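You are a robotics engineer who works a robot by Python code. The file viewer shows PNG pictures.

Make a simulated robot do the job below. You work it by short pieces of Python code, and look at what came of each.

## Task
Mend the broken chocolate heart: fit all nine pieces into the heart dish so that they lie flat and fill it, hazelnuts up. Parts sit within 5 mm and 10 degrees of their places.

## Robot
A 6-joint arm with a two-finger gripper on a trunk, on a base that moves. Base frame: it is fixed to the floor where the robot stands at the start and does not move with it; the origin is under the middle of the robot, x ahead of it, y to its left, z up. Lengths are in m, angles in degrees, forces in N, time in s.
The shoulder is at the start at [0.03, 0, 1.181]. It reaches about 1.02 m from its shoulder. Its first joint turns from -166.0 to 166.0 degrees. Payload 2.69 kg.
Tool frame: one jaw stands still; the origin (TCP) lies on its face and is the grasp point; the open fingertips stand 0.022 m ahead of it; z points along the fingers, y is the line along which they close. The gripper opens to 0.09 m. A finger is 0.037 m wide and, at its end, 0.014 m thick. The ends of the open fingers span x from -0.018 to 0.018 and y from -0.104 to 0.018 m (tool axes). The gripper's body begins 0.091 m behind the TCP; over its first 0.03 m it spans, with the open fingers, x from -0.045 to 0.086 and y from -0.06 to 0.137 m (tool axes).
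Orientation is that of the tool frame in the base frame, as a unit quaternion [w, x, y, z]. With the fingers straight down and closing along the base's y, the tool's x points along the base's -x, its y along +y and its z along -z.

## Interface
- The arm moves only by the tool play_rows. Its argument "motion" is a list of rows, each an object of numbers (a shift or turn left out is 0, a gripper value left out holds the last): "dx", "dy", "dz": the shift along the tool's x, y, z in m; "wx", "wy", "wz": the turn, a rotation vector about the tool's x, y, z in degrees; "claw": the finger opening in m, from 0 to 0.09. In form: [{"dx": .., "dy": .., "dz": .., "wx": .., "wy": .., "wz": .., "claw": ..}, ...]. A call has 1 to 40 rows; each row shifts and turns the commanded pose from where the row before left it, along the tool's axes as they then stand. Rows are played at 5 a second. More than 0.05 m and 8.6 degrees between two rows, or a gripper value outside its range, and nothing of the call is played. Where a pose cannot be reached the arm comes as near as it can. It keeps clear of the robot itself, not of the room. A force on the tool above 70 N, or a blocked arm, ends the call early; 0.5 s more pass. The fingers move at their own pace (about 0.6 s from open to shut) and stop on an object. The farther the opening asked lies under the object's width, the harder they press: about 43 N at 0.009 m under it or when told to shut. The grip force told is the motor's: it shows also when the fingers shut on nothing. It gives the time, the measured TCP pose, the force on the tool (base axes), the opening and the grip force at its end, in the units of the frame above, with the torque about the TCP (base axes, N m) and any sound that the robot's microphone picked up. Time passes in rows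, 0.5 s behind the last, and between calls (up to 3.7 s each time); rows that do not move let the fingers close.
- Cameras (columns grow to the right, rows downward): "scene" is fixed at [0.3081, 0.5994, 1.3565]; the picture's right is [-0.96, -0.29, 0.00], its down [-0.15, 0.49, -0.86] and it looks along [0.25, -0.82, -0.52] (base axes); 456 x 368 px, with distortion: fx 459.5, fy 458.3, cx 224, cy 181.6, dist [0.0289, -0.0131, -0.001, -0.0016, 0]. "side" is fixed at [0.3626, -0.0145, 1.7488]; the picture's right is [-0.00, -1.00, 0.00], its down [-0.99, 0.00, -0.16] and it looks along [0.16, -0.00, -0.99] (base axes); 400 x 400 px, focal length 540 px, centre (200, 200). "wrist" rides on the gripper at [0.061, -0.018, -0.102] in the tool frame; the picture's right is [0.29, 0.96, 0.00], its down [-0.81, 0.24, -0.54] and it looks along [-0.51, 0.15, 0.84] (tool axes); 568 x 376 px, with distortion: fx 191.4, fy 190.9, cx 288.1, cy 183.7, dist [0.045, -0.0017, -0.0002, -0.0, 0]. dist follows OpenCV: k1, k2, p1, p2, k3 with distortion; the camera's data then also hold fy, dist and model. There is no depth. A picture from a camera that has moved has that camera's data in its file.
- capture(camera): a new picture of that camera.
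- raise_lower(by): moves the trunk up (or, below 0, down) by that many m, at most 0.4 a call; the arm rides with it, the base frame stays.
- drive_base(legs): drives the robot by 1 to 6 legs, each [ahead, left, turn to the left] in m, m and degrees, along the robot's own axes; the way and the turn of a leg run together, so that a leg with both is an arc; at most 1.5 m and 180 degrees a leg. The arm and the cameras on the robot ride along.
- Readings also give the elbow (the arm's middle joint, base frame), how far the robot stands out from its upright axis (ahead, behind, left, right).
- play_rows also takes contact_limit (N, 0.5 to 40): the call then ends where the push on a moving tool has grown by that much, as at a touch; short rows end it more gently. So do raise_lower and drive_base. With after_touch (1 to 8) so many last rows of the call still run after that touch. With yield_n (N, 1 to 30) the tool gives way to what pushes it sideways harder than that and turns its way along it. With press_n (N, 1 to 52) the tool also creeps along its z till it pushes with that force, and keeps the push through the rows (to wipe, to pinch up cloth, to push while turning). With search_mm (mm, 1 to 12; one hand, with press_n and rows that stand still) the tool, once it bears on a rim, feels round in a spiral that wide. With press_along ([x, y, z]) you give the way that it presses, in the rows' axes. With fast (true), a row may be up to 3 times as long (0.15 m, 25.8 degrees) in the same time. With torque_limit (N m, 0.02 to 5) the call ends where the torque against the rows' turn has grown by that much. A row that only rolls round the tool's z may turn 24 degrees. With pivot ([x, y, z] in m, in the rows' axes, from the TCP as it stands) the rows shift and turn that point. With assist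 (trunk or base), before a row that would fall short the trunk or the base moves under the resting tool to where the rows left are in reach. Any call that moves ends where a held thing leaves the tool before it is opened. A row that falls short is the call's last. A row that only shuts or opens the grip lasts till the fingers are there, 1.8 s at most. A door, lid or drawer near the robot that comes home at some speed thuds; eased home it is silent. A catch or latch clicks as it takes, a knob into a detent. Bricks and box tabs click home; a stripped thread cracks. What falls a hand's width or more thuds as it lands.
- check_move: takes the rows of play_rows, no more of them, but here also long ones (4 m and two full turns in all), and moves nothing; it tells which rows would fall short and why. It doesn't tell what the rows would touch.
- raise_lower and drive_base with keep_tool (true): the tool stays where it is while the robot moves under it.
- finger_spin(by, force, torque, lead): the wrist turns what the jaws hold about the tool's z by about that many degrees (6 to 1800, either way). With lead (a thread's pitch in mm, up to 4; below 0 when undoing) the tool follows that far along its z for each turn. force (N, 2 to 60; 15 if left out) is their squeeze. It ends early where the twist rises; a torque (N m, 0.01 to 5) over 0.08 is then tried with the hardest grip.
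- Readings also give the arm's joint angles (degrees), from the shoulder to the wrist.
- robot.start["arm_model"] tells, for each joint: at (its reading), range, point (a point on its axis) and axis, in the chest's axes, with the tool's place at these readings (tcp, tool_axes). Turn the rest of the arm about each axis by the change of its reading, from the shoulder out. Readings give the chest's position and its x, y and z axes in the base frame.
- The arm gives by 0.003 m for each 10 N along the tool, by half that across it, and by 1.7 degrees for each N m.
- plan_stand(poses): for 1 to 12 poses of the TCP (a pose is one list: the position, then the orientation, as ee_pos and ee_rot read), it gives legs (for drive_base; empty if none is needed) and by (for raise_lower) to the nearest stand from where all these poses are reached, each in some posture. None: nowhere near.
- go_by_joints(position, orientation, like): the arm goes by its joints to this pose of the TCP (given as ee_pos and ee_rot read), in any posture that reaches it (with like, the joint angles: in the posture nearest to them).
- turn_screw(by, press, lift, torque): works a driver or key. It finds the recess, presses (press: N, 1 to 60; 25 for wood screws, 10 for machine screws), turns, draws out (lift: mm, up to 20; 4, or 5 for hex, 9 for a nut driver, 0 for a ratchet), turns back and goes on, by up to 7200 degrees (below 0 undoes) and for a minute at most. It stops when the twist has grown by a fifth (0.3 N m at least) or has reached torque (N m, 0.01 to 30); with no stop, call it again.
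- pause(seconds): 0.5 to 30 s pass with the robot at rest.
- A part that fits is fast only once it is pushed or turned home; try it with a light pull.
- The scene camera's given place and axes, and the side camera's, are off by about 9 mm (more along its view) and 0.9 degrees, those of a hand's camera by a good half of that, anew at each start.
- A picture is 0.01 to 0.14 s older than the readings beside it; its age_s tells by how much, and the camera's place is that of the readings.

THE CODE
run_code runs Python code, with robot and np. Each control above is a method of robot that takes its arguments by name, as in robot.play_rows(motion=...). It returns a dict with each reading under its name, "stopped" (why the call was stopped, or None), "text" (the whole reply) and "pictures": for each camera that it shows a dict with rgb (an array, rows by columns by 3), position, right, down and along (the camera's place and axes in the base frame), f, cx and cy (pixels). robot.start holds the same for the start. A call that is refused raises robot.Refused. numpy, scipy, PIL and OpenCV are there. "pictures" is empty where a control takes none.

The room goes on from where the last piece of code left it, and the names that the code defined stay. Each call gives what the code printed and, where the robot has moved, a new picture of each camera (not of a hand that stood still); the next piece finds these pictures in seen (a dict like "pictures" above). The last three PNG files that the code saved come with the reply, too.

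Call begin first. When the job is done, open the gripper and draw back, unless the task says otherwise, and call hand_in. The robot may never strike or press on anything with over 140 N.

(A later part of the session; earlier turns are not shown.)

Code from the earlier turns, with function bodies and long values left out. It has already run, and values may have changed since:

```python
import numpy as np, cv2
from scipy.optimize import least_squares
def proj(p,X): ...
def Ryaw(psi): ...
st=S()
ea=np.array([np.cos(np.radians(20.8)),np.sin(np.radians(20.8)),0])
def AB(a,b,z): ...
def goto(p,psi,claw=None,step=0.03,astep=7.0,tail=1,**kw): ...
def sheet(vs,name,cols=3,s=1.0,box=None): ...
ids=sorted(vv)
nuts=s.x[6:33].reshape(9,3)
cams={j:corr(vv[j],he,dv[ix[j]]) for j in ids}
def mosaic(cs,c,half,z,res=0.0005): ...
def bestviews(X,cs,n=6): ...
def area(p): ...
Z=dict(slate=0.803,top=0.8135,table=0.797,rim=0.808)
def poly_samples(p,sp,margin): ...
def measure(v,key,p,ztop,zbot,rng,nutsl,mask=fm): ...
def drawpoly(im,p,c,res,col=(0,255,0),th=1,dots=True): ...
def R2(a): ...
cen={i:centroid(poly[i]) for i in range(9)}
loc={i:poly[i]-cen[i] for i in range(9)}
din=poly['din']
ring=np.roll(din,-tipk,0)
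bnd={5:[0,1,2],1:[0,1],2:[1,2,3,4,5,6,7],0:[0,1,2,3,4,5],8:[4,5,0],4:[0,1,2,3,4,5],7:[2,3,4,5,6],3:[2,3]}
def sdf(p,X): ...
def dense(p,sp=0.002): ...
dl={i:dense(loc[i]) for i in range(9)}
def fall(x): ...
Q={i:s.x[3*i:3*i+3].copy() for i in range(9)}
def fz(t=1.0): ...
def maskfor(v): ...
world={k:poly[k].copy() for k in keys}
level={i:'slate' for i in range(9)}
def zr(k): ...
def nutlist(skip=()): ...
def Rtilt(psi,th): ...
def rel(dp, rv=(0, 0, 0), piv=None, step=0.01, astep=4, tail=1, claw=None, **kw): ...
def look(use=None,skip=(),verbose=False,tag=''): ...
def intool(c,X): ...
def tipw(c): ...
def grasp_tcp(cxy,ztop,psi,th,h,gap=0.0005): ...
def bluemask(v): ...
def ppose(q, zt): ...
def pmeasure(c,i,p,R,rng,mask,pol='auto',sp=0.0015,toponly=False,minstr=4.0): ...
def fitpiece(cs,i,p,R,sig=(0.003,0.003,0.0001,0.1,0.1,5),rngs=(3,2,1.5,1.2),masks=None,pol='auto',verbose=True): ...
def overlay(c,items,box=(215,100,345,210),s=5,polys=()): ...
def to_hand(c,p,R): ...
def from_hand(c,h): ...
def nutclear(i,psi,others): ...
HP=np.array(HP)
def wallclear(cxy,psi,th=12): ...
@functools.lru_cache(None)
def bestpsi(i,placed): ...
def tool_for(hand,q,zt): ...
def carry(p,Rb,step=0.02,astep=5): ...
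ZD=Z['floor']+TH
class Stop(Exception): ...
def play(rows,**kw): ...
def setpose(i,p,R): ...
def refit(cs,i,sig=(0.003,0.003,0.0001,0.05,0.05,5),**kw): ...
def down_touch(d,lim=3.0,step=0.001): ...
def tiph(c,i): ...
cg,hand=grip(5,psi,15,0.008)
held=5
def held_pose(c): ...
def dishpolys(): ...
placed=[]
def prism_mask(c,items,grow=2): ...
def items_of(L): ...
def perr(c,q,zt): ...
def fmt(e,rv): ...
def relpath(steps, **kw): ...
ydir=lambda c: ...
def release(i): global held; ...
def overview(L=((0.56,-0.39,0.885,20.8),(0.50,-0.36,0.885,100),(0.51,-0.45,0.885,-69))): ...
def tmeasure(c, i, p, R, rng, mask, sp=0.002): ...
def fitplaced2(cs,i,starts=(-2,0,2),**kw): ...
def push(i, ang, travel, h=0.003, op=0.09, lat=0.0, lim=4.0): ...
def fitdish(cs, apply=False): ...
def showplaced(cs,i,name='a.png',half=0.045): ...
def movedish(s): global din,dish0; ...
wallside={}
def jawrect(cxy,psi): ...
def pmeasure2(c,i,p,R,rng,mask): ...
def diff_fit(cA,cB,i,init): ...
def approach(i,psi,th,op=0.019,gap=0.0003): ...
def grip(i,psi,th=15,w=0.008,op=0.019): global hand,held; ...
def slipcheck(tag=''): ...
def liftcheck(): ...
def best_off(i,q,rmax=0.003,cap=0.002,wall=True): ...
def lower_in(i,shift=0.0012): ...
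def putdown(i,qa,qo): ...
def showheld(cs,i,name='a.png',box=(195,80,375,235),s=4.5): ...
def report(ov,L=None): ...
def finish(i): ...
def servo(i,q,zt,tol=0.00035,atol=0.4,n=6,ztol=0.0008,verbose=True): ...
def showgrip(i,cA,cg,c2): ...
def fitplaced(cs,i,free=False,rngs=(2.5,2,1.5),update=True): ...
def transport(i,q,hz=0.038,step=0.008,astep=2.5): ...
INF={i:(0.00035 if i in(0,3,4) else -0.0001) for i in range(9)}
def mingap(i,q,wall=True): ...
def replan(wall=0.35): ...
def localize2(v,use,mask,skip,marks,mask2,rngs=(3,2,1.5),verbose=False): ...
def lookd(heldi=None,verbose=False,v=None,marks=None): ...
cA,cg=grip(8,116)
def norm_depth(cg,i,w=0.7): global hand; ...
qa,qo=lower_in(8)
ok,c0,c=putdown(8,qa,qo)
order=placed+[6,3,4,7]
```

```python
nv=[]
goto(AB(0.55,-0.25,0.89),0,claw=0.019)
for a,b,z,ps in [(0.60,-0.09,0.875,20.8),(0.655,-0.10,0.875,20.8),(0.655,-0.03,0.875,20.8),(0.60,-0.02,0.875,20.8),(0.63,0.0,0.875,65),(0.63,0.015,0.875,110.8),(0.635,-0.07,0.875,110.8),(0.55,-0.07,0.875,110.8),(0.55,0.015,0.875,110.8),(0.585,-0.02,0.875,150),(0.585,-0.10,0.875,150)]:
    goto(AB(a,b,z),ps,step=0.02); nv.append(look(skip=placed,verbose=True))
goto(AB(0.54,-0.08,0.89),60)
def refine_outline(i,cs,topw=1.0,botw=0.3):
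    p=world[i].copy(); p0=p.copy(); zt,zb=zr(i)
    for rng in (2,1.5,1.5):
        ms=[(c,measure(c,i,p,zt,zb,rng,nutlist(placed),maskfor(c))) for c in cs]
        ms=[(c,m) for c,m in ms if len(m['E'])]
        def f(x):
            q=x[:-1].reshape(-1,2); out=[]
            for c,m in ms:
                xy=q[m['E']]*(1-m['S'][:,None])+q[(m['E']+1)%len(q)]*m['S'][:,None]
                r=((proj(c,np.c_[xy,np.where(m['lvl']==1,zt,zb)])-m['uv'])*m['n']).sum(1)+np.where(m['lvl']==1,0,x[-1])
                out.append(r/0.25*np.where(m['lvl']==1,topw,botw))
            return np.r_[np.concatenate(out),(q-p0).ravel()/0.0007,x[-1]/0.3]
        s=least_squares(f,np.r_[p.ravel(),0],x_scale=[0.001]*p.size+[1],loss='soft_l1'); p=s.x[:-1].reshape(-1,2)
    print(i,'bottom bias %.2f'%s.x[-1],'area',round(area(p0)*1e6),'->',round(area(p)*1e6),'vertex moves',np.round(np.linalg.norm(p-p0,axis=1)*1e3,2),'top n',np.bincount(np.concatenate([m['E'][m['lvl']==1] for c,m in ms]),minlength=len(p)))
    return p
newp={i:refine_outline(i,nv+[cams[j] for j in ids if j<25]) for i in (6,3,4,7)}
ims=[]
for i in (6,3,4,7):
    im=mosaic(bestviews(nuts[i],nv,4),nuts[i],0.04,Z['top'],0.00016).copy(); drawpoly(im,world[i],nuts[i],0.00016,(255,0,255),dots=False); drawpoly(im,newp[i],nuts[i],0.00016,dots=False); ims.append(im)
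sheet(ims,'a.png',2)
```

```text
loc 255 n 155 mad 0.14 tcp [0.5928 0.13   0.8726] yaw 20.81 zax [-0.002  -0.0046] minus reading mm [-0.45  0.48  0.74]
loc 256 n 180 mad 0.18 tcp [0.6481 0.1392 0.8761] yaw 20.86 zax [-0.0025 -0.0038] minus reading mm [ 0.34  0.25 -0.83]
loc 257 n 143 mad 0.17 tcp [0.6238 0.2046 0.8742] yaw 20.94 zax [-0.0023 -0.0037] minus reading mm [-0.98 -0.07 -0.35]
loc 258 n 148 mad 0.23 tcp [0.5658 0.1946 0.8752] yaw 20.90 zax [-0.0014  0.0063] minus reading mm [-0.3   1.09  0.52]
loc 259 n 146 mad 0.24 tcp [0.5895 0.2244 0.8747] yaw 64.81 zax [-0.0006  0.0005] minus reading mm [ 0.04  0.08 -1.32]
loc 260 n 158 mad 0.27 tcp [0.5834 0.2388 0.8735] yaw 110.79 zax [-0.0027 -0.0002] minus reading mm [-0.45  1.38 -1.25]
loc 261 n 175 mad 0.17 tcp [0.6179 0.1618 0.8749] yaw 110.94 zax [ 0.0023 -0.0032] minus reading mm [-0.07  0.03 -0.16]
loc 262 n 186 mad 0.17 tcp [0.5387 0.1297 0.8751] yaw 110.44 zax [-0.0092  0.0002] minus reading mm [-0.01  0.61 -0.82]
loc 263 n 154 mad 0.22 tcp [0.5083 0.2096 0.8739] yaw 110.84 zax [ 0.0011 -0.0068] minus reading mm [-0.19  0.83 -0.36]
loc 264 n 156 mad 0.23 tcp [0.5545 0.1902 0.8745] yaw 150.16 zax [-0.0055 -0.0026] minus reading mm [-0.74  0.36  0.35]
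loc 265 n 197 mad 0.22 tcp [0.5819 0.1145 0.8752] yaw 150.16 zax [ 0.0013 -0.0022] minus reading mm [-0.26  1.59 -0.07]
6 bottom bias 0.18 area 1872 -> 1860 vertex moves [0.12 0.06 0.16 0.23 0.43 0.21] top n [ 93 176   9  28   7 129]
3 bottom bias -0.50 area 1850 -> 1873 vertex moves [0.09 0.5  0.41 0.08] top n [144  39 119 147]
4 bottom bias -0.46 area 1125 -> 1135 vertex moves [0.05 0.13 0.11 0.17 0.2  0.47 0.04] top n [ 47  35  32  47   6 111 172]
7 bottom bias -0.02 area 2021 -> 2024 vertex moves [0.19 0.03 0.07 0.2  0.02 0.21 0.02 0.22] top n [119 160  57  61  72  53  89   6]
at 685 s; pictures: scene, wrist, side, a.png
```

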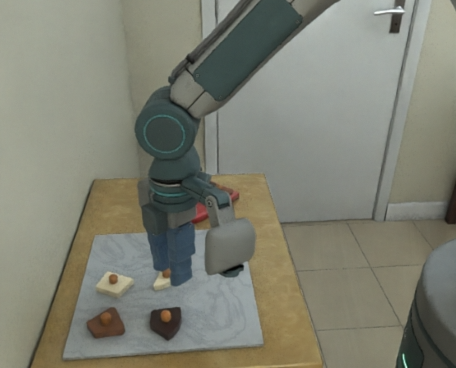

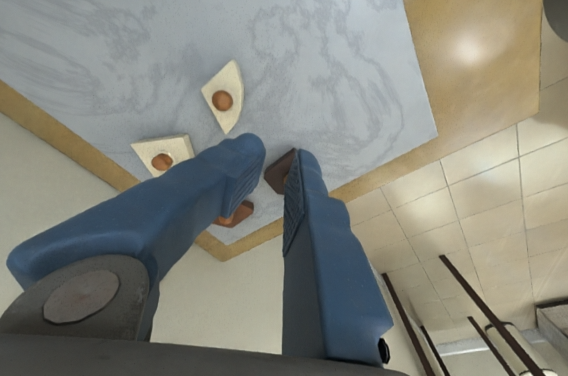

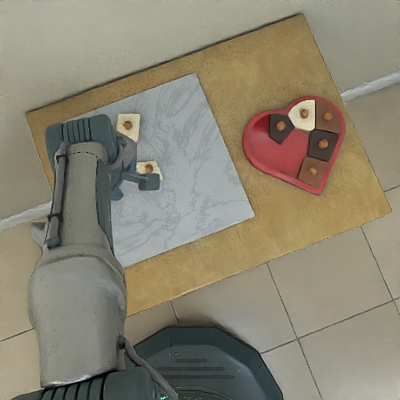

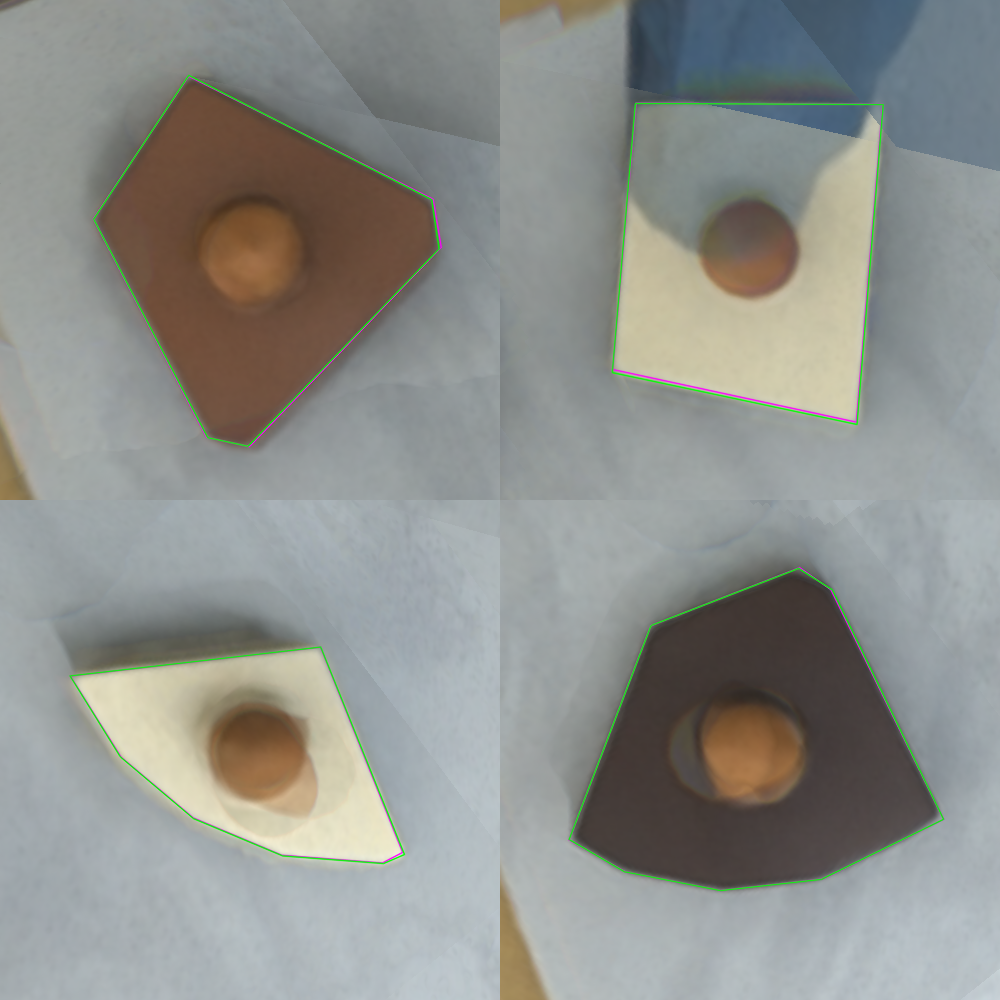

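```python
for i in newp:
    loc[i]=newp[i]-cen[i]; world[i]=newp[i]; dl[i]=dense(loc[i]); E,_=poly_samples(loc[i],0.002,0.0005); wallside[i]=np.isin(E,bnd[i][:-1]) if i in bnd else np.zeros(len(E),bool)
INF[3]=INF[4]=0.00025
replan()
cA,cg=grip(6,16); norm_depth(cg,6); c1,c2=liftcheck(); showgrip(6,cA,cg,c2)
```

```text
3 [   0.5883   -0.1795 -109.4675] wall 0.23 {5: 1.5, 6: 1.6, 7: 1.7}
4 [   0.6541   -0.1323 -101.0358] wall 0.17 {7: 1.8, 8: 1.4}
6 [  0.6265  -0.1987 -70.0274] wall 28.84 {0: 1.7, 1: 1.1, 3: 1.6, 5: 1.8, 7: 1.9, 8: 1.0}
7 [  0.6137  -0.1384 -57.7798] wall -0.01 {3: 1.7, 4: 1.8, 6: 2.0, 8: 1.9}
pos [0.6246 0.19   0.8646] yaw 15.88 zax [-0.0724  0.2462 -0.9665] F [-0.4, 0.6, -1.4] w 0.0192 g 0.1 J [-12.1, 43.1, 0.0, 86.1, 18.8, 53.3, -15.3] stop None
piece 6 n 74 edges [16 19  3 28  3  5] mad 0.16 shift mm [-0.07  0.08 -0.04] deg [-0.01  0.01  0.18] sd [0.1  0.09 0.1 ] [0.05 0.05 0.3 ]
approach err mm [-0.34  0.06 -0.25]
  touch: stopped in row 8: 
touched True tip h 1.04
  touch: stopped in row 4: 
touched True tip h 0.34 [ 0.7 -0.4  1.8]
tip h 0.82 w 0.013 g 20.9 F [-0.1  1.6  0.8]
piece 6 n 39 edges [ 8  6  3 16  0  6] mad 0.09 shift mm [0.07 0.32 0.  ] deg [ 0.   -0.   -0.41] sd [0.11 0.12 0.1 ] [0.05 0.05 0.32]
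  diff fit n [12  9  5 23  0  8] mad 0.13 moved [ 0.3   0.18 -1.05]  abs fit moved [ 0.07  0.32 -0.41]
in hand mm [-0.1505 -9.8495 23.4211]
in hand mm [-0.1806 -9.8448 23.4804]
lift w 0.013 g 21.1 piece 6 n 38 edges [ 8  6  3 15  0  6] mad 0.09 shift mm [-0.35  0.03 -0.35] deg [ 0.88 -1.1  -0.16] sd [0.21 0.38 0.72] [1.94 1.68 0.85]
wiggle w 0.013 g 20.9 piece 6 n 39 edges [ 8  6  3 16  0  6] mad 0.12 shift mm [-0.23  0.09 -0.28] deg [ 0.49 -0.72  0.1 ] sd [0.2  0.38 0.7 ] [1.84 1.64 0.83]
at 709 s; pictures: scene, wrist, side, a.png
```

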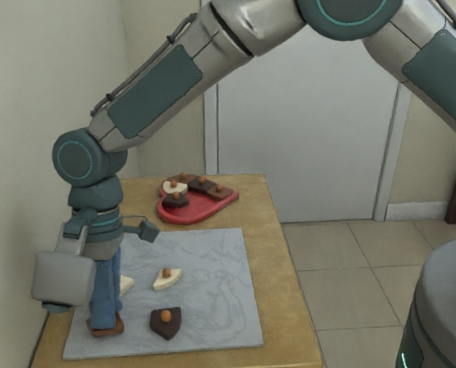

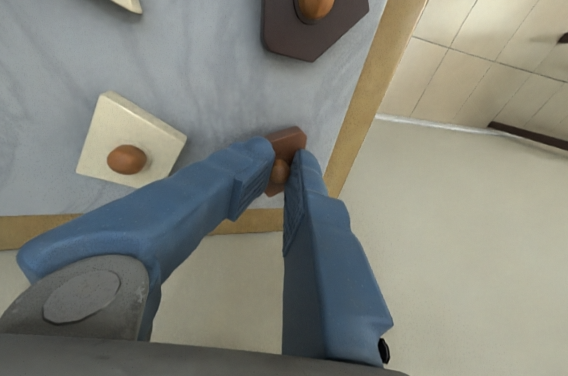

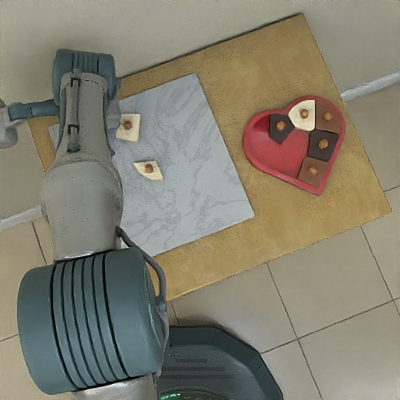

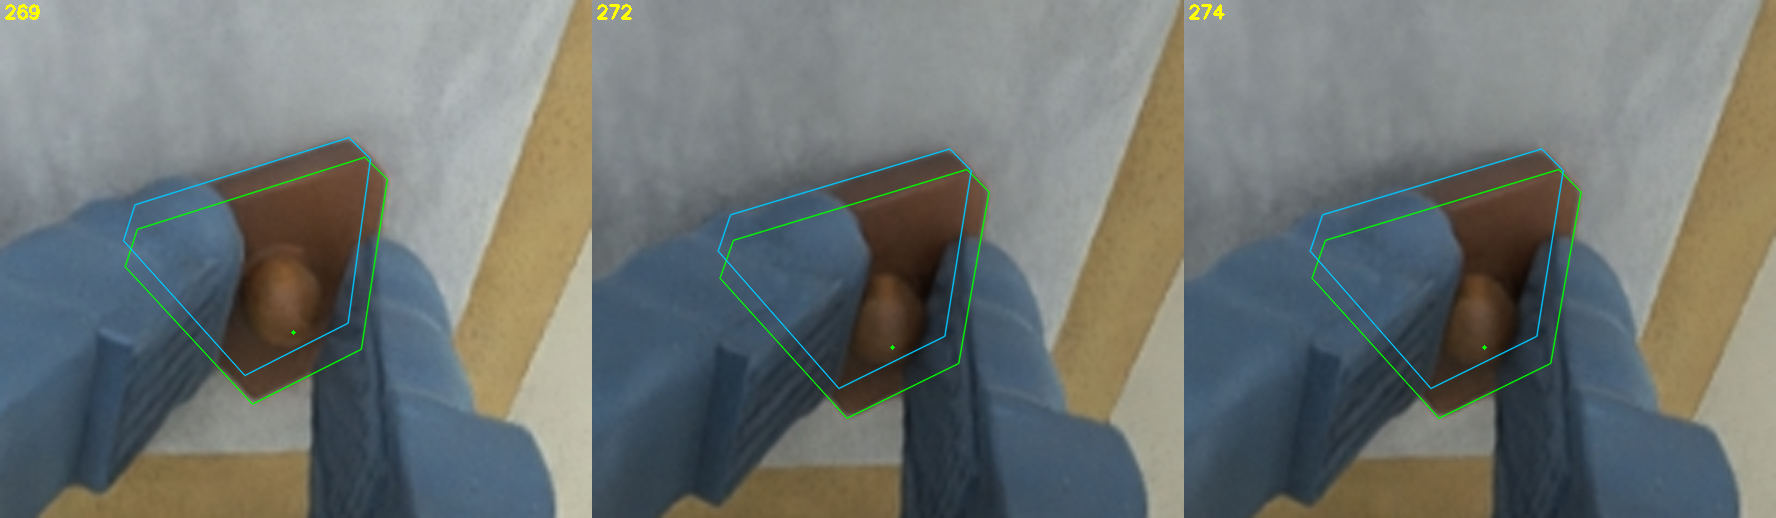

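```python
qa,qo=lower_in(6); qo,m=best_off(6,qa,0.004,0.0025); print((qo-Q[6])*1e3,m*1e3)
transport(6,qo)
ok,c0,c=putdown(6,qa,qo); print(ok); showheld([c0,c],6)
```

```text
aim [0.5628 0.1163 0.    ] gap 0.50 lowering offset [-0.6372  0.3163  0.    ] gap 1.17
[-0.6372  0.3163  0.    ] 1.1692670656120625
pos [ 0.6274 -0.1959  0.8762] yaw -53.13 zax [ 0.211   0.1649 -0.9635] F [0.5, 0.8, 0.2] w 0.013 g 20.3 J [23.3, 38.6, 0.0, 92.5, 20.2, 42.9, 15.6] stop None
   servo 0 err mm [  1.71   0.14 -11.92] deg [-0.2   0.44 -0.1 ] n 134 F [0.5, 0.4, -0.6]
   servo 1 err mm [-0.09  0.04 -0.41] deg [-0.32  0.29 -0.05] n 139 F [-0.6, -0.7, -0.3]
   servo 0 err mm [-0.09  0.05 -9.87] deg [-0.34  0.29 -0.05] n 138 F [-0.1, 0.3, 0.3]
   servo 1 err mm [ 0.25 -0.36 -0.25] deg [-0.25  0.35 -0.07] n 136 F [-0.9, -0.3, -0.3]
lowered err mm [0.39 0.29 0.31] deg [-0.33  0.45 -0.11] [ 0.  -0.3 -0.6] w 0.013
   servo 0 err mm [ 1.58  0.08 -0.17] deg [-0.32  0.45 -0.11] n 119 F [-1.3, 0.0, -0.2]
   servo 1 err mm [-0.03 -0.23  0.4 ] deg [-0.43  0.38 -0.06] n 123 F [0.2, 0.4, 0.1]
  touch: stopped in row 3: 
down True err mm [ 0.34  0.01 -0.13] deg [-0.34  0.53 -0.08] [ 0.8 -0.3  1.7] mad 0.23
True
at 738 s; pictures: scene, wrist, side, a.png
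```

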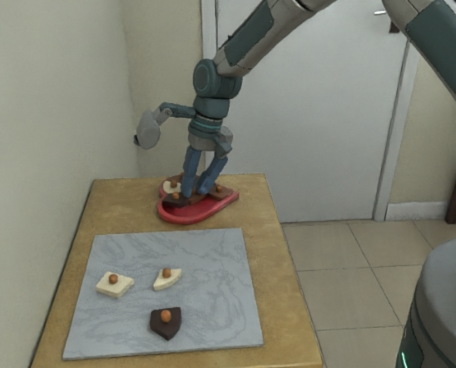

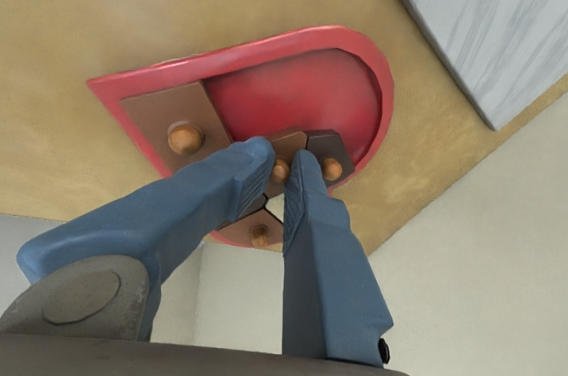

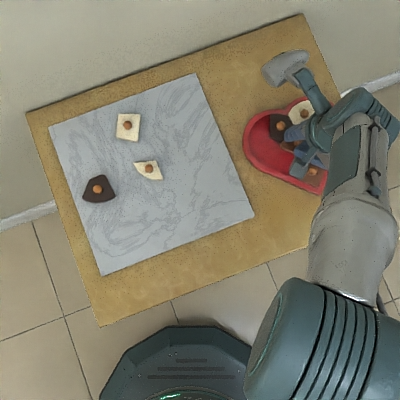

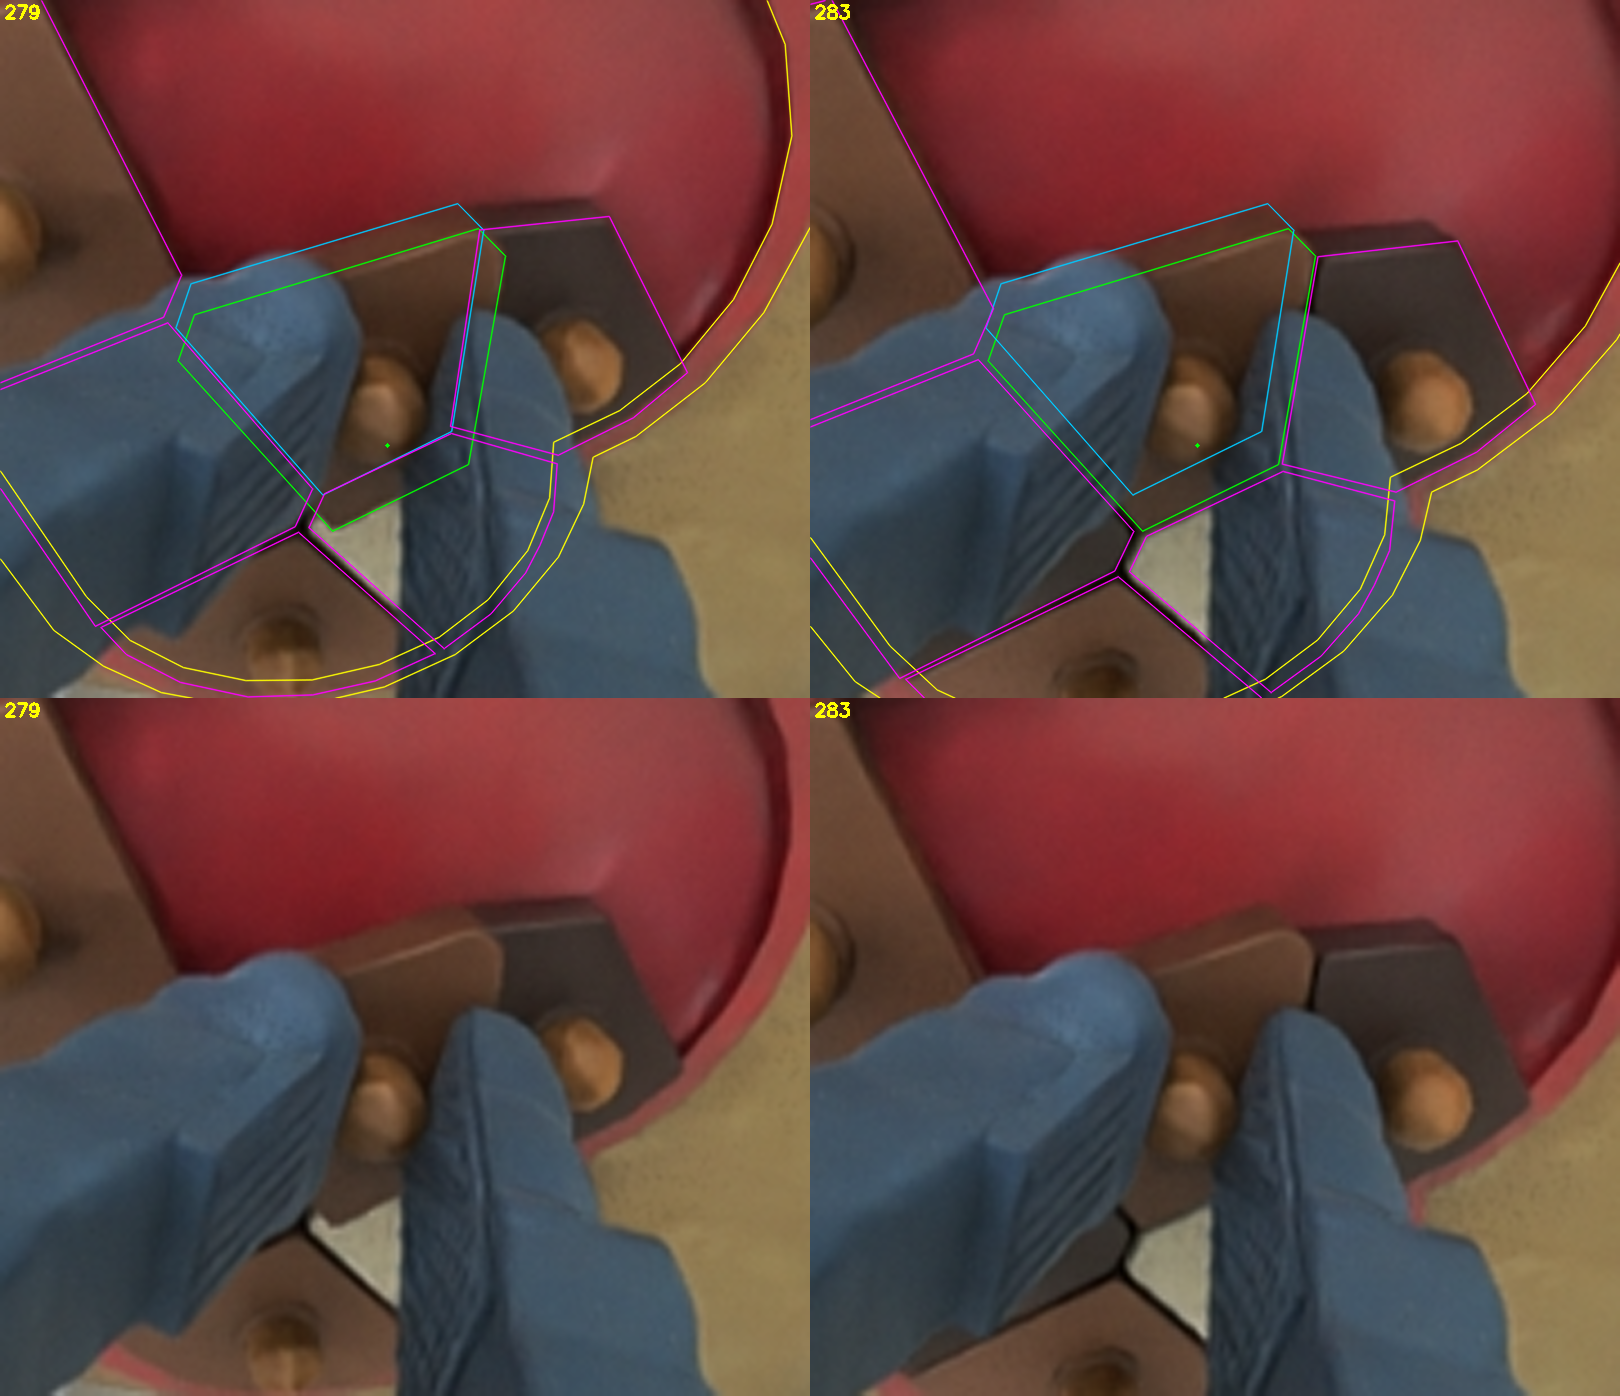

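```python
def release(i,w=0.0168):
    global held
    c=lookd(i); p,R=held_pose(c); level[i]='floor'; setpose(i,p,R)
    if i not in placed: placed.append(i)
    play([dict(claw=w),{},{},{}]); F=fz(0.5); c2=lookd()
    print('opened',st.last['width'],F,st.last['grasp_force'])
    y=ydir(c2); rel(np.r_[y*0.0001,0.004],step=0.002); rel([0,0,0.026],step=0.004,contact_limit=6)
    held=None; return c,c2
ov=finish(6); replan()
```

```text
opened 0.0165 [-0.1  0.7  1. ] 0.0
expected vs plan [-0.6805 -0.5267  0.1102]
loc 286 n 141 mad 0.24 tcp [ 0.6748 -0.2035  0.885 ] minus reading mm [-0.61  0.35 -0.13]
loc 287 n 136 mad 0.14 tcp [ 0.6135 -0.151   0.8853] minus reading mm [-0.33  1.47 -0.04]
loc 288 n 134 mad 0.19 tcp [ 0.6211 -0.1697  0.8849] minus reading mm [ 0.05 -0.86 -0.15]
loc 289 n 143 mad 0.18 tcp [ 0.7011 -0.1302  0.8849] minus reading mm [ 0.78  0.63 -0.08]
loc 290 n 125 mad 0.23 tcp [ 0.6545 -0.1691  0.8847] minus reading mm [-0.1  -1.37 -0.46]
dish shift mm/deg [ 0.25 -0.11  0.03]
placed 5 n [59 78 34  2 38] mad 0.26 bias -0.37 sd [0.06 0.06 0.03] | vs plan [-0.09 -0.22] 0.01
placed 1 n [87 44  3 20 34] mad 0.12 bias -0.28 sd [0.06 0.06 0.03] | vs plan [-0.08 -0.25] -0.14
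placed 2 n [21  8 18 17 12 18 11 25] mad 0.16 bias -0.05 sd [0.1  0.07 0.03] | vs plan [0.14 0.06] 0.32
placed 0 n [12 18 12 12 20 19  2  9 72] mad 0.16 bias 0.51 sd [0.09 0.05 0.03] | vs plan [ 0.04 -0.09] 0.01
placed 8 n [54 20 36 16 21 17] mad 0.30 bias -0.14 sd [0.08 0.07 0.03] | vs plan [0.2  0.09] -0.19
placed 6 n [33 36  6 29  6 60] mad 0.12 bias -0.21 sd [0.06 0.06 0.03] | vs plan [-0.03 -0.13] 0.35
  5 wall [-0.26 -0.14] {1: 1.0, 6: 1.6}
  1 wall [-0.48  0.04] {5: 1.0, 2: 1.3, 0: 2.9, 6: 0.8}
  2 wall [0.09 0.59] {1: 1.3, 0: 2.2}
  0 wall [0.92 1.19] {1: 2.9, 2: 2.2, 8: 1.6, 6: 1.9}
  8 wall [0.64 0.85] {0: 1.6, 6: 1.3}
  6 wall  {5: 1.7, 1: 0.8, 0: 1.9, 8: 1.3}
3 [   0.5883   -0.1797 -109.4395] wall 0.29 {5: 1.6, 6: 1.5, 7: 1.8}
4 [   0.6541   -0.1323 -100.9033] wall 0.18 {7: 1.8, 8: 1.5}
7 [  0.6136  -0.1385 -57.6146] wall 0.00 {3: 1.8, 4: 1.8, 6: 2.1, 8: 2.1}
at 760 s; pictures: scene, wrist, side, b.png
```

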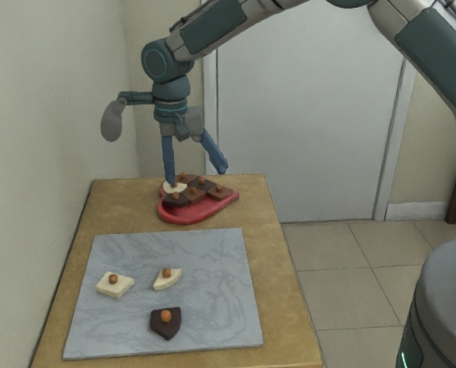

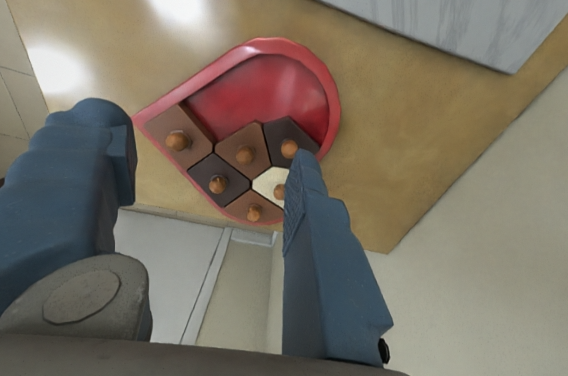

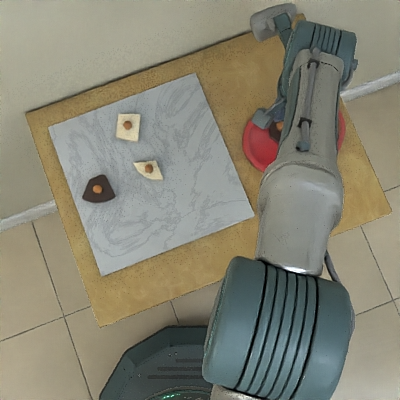

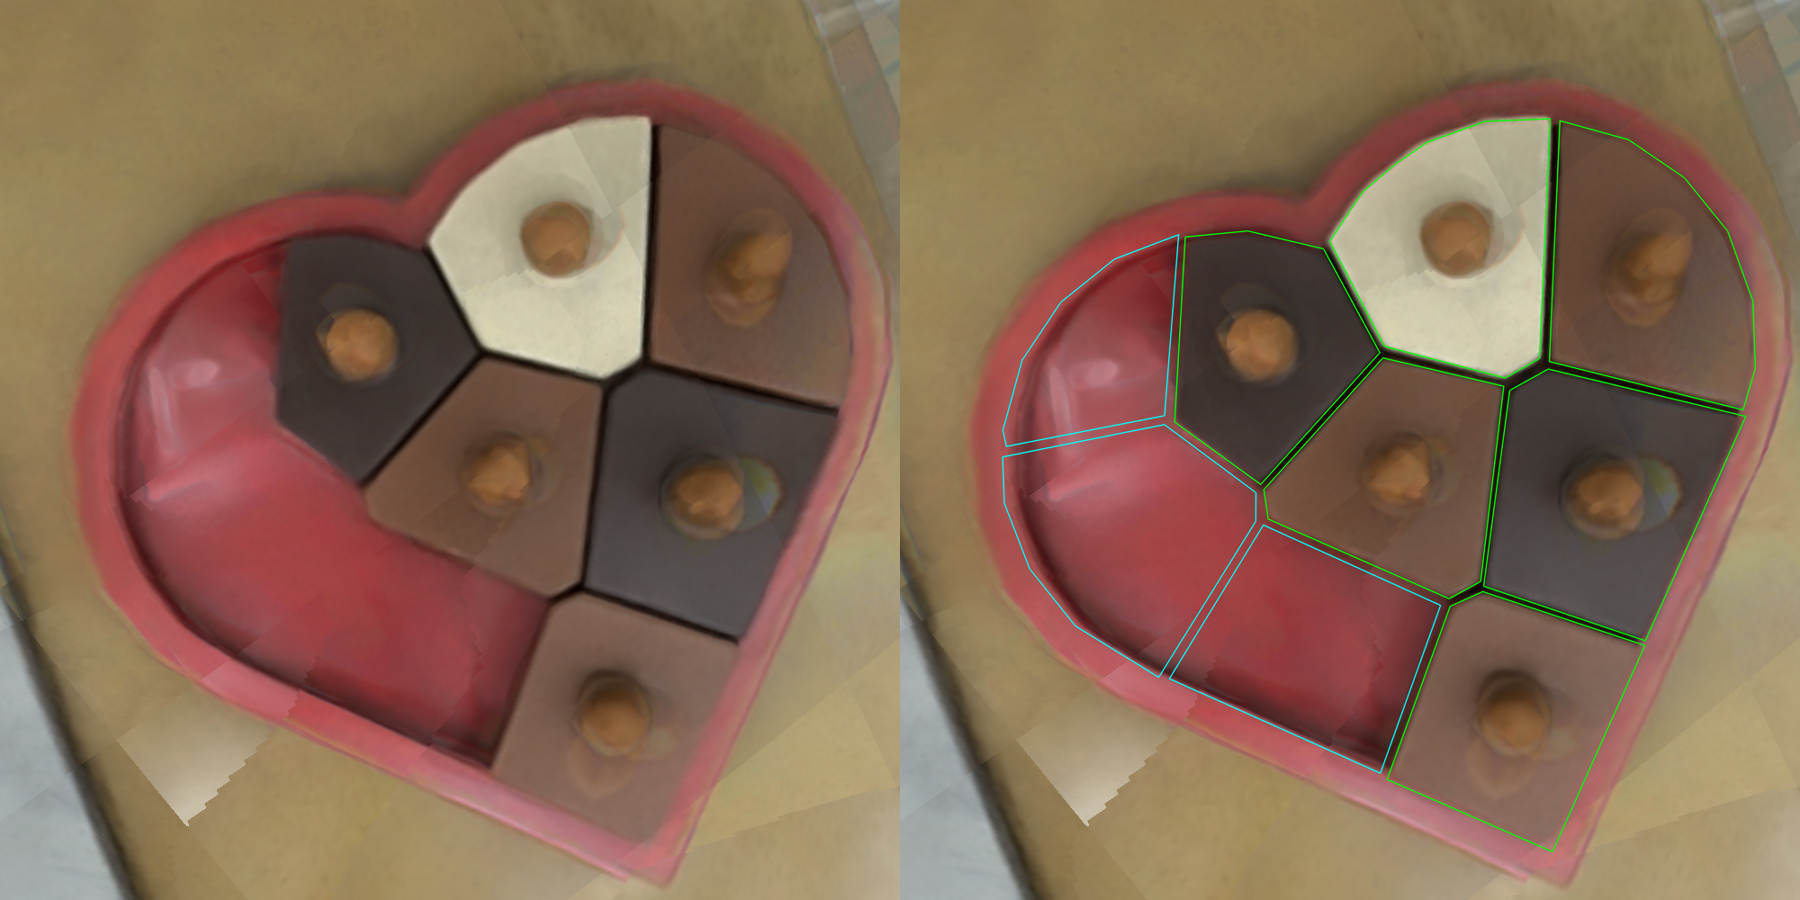

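```python
cA,cg=grip(3,8); norm_depth(cg,3); c1,c2=liftcheck(); showgrip(3,cA,cg,c2)
```

```text
pos [0.6582 0.1107 0.8633] yaw 7.87 zax [-0.0356  0.2579 -0.9655] F [0.0, 0.3, -0.9] w 0.019 g 0.1 J [-4.4, 44.7, 0.0, 82.8, 18.5, 54.7, -14.6] stop None
piece 3 n 74 edges [23 25 14 12] mad 0.16 shift mm [ 0.67  0.48 -0.  ] deg [0.   0.   0.53] sd [0.09 0.1  0.1 ] [0.05 0.05 0.29]
approach err mm [-0.32  0.21  0.56]
  touch: stopped in row 7: 
touched True tip h 1.61
  touch: stopped in row 4: 
touched True tip h 0.86 [0.6 0.1 1.7]
tip h 1.24 w 0.0136 g 25.0 F [0.1 0.1 1.3]
piece 3 n 37 edges [ 0 25  7  5] mad 0.15 shift mm [0.74 0.71 0.01] deg [ 0.   -0.    0.55] sd [0.09 0.2  0.1 ] [0.05 0.05 0.41]
  diff fit n [ 1 36 10  7] mad 0.12 moved [0.3  0.49 0.93]  abs fit moved [0.74 0.71 0.55]
in hand mm [-0.5076 -9.5967 23.9171]
in hand mm [-0.3784 -9.6173 23.6631]
lift w 0.0136 g 24.9 piece 3 n 39 edges [ 0 25  8  6] mad 0.10 shift mm [ 0.04 -0.07  0.57] deg [ 1.33 -0.87  0.02] sd [0.26 0.43 0.79] [2.54 2.28 0.58]
wiggle w 0.0136 g 24.0 piece 3 n 39 edges [ 1 25  9  4] mad 0.15 shift mm [-0.09  0.02  0.54] deg [ 0.8  -1.85 -0.09] sd [0.26 0.34 0.73] [2.4  1.73 0.55]
at 785 s; pictures: scene, wrist, side, a.png
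```

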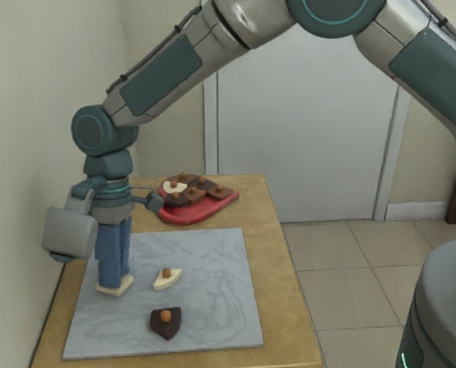

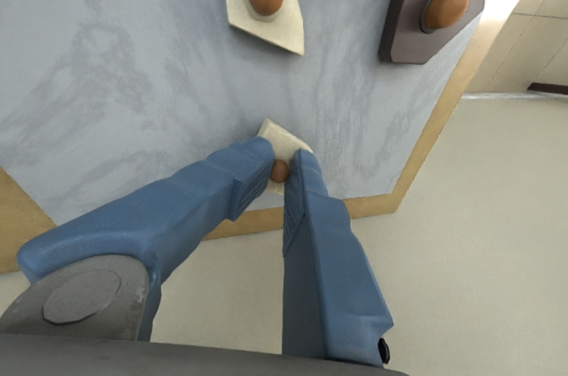

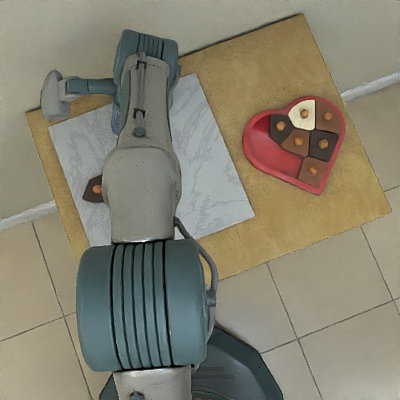

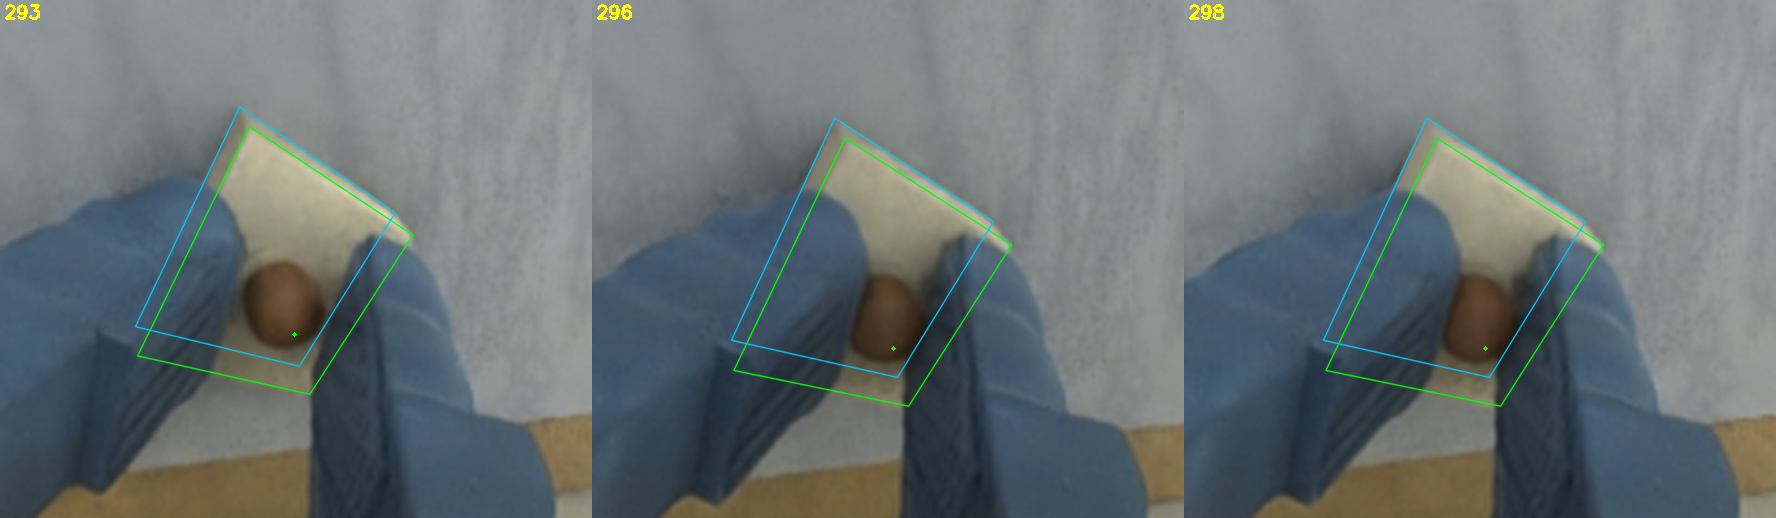

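```python
def wallgap(i,q): return (-sdf(din,dl[i]@R2(q[2]).T+q[:2])).min()-INF[i]
def plan_stages(i,shift=0.0012):
    qa,_=lower_in(i,shift)
    q1,m1=best_off(i,qa,0.003,0.0022,wall=False)
    g=np.arange(-0.003,0.0031,0.0002); best=None
    for dx in g:
        for dy in g:
            q=qa+[dx,dy,0]; s=min(mingap(i,q,False)+0.0004,wallgap(i,q),0.0018)-0.05*np.hypot(dx,dy)
            if best is None or s>best[0]: best=(s,q)
    q2=best[1]; print('stage1',(q1-Q[i])*1e3,'%.2f'%(m1*1e3),'stage2',(q2-Q[i])*1e3,'pieces %.2f wall %.2f'%(mingap(i,q2,False)*1e3,wallgap(i,q2)*1e3))
    return qa,q1,q2
def putdown2(i,qa,q1,q2):
    c,e,rv=servo(i,q1,ZD+0.024,tol=0.001,ztol=0.002,n=2)
    c,e,rv=servo(i,q1,ZD+0.0145,tol=0.0005,n=4); c0=c
    rel(np.r_[0,0,e[2]-0.0058],step=0.0012,contact_limit=3.5); F=fz(0.6)
    c=lookd(i); e,rv,_=perr(c,q1,ZD+0.0087); print('stage 1',fmt(e,rv),F,'w',st.last['width'])
    if e[2]<-0.0018: return False,c0,c
    c,e,rv=servo(i,q2,ZD+0.0085,tol=0.00035,n=5)
    rel(np.r_[0,0,e[2]-0.0065],step=0.0012,contact_limit=3.5); F=fz(0.6)
    c=lookd(i); e,rv,_=perr(c,q2,ZD+0.002); print('stage 2',fmt(e,rv),F,'w',st.last['width'])
    if e[2]<-0.0018: return False,c0,c
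    c,e,rv=servo(i,qa,ZD+0.0015,tol=0.0004)
    t=down_touch(0.005); F=fz(0.6); c=lookd(i); e,rv,_=perr(c,qa,ZD); print('down',t,fmt(e,rv),F,'mad %.2f'%c['mad'])
    return abs(e[2])<0.0013,c0,c
u=(Q[5][:2]-Q[3][:2]); tdir=(ring[0]-ring[-1]); tdir/=np.linalg.norm(tdir); Q[3]=Q[3]+np.r_[tdir*0.0004,0]; print(tdir)
qa,q1,q2=plan_stages(3); transport(3,q1)
ok,c0,c=putdown2(3,qa,q1,q2); print(ok); showheld([c0,c],3)
```

```text
[-0.4086 -0.9127]
aim [ 0.9736 -0.0503  0.    ] gap 0.56 lowering offset [0.9736 0.7497 0.    ] gap 0.87
stage1 [-0.2264  1.3497  0.    ] 2.24 stage2 [ 0.7736 -0.2503  0.    ] pieces 0.66 wall 1.10
pos [ 0.5921 -0.179   0.8801] yaw -101.47 zax [ 0.2556 -0.0525 -0.9654] F [0.1, 0.3, 0.2] w 0.0136 g 24.8 J [18.3, 30.9, 0.0, 106.3, 4.0, 27.6, 79.9] stop None
   servo 0 err mm [ -0.58  -0.58 -14.87] deg [ 0.05  0.13 -0.45] n 148 F [-0.7, -0.2, -1.3]
   servo 1 err mm [ 0.46 -1.18 -0.46] deg [ 0.01 -0.08  0.01] n 129 F [-0.2, 0.4, -0.1]
   servo 2 err mm [-0.18 -0.42 -0.47] deg [ 0.06 -0.11  0.11] n 120 F [-0.2, -1.5, -0.6]
   servo 0 err mm [ -0.18  -0.4  -10.  ] deg [ 0.06 -0.11  0.08] n 117 F [-0.6, -0.6, 0.2]
   servo 1 err mm [ 1.01 -0.    0.66] deg [ 0.05 -0.07  0.06] n 94 F [0.3, -0.2, -1.2]
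   servo 2 err mm [-0.18 -0.09  0.11] deg [ 0.07 -0.05  0.01] n 94 F [-0.7, -0.9, 0.1]
stage 1 err mm [-0.07 -0.1  -0.41] deg [ 0.08 -0.02  0.03] [-0.3 -0.2  0.5] w 0.0136
   servo 0 err mm [ 0.89 -1.64 -0.55] deg [ 0.09 -0.03  0.02] n 77 F [-0.2, -0.1, -0.3]
   servo 1 err mm [0.53 0.36 0.23] deg [ 0.04 -0.03 -0.01] n 85 F [-0.1, -0.7, -0.5]
   servo 2 err mm [0.15 0.26 0.33] deg [0.03 0.01 0.07] n 83 F [-0.4, 0.2, -1.1]
stage 2 err mm [-0.51  0.2   0.4 ] deg [ 0.02 -0.04  0.09] [-1.  -0.2 -1.7] w 0.0129
   servo 0 err mm [-0.33  0.41 -0.11] deg [ 0.01 -0.04  0.1 ] n 81 F [-0.4, -0.4, -1.5]
   servo 1 err mm [ 0.27 -0.26 -0.53] deg [ 0.12 -0.03  0.07] n 73 F [0.8, 0.3, -0.4]
  touch: stopped in row 5: 
down True err mm [ 0.37  0.   -0.3 ] deg [0.07 0.02 0.08] [ 0.6 -0.4  1.6] mad 0.23
True
at 822 s; pictures: scene, wrist, side, a.png
```

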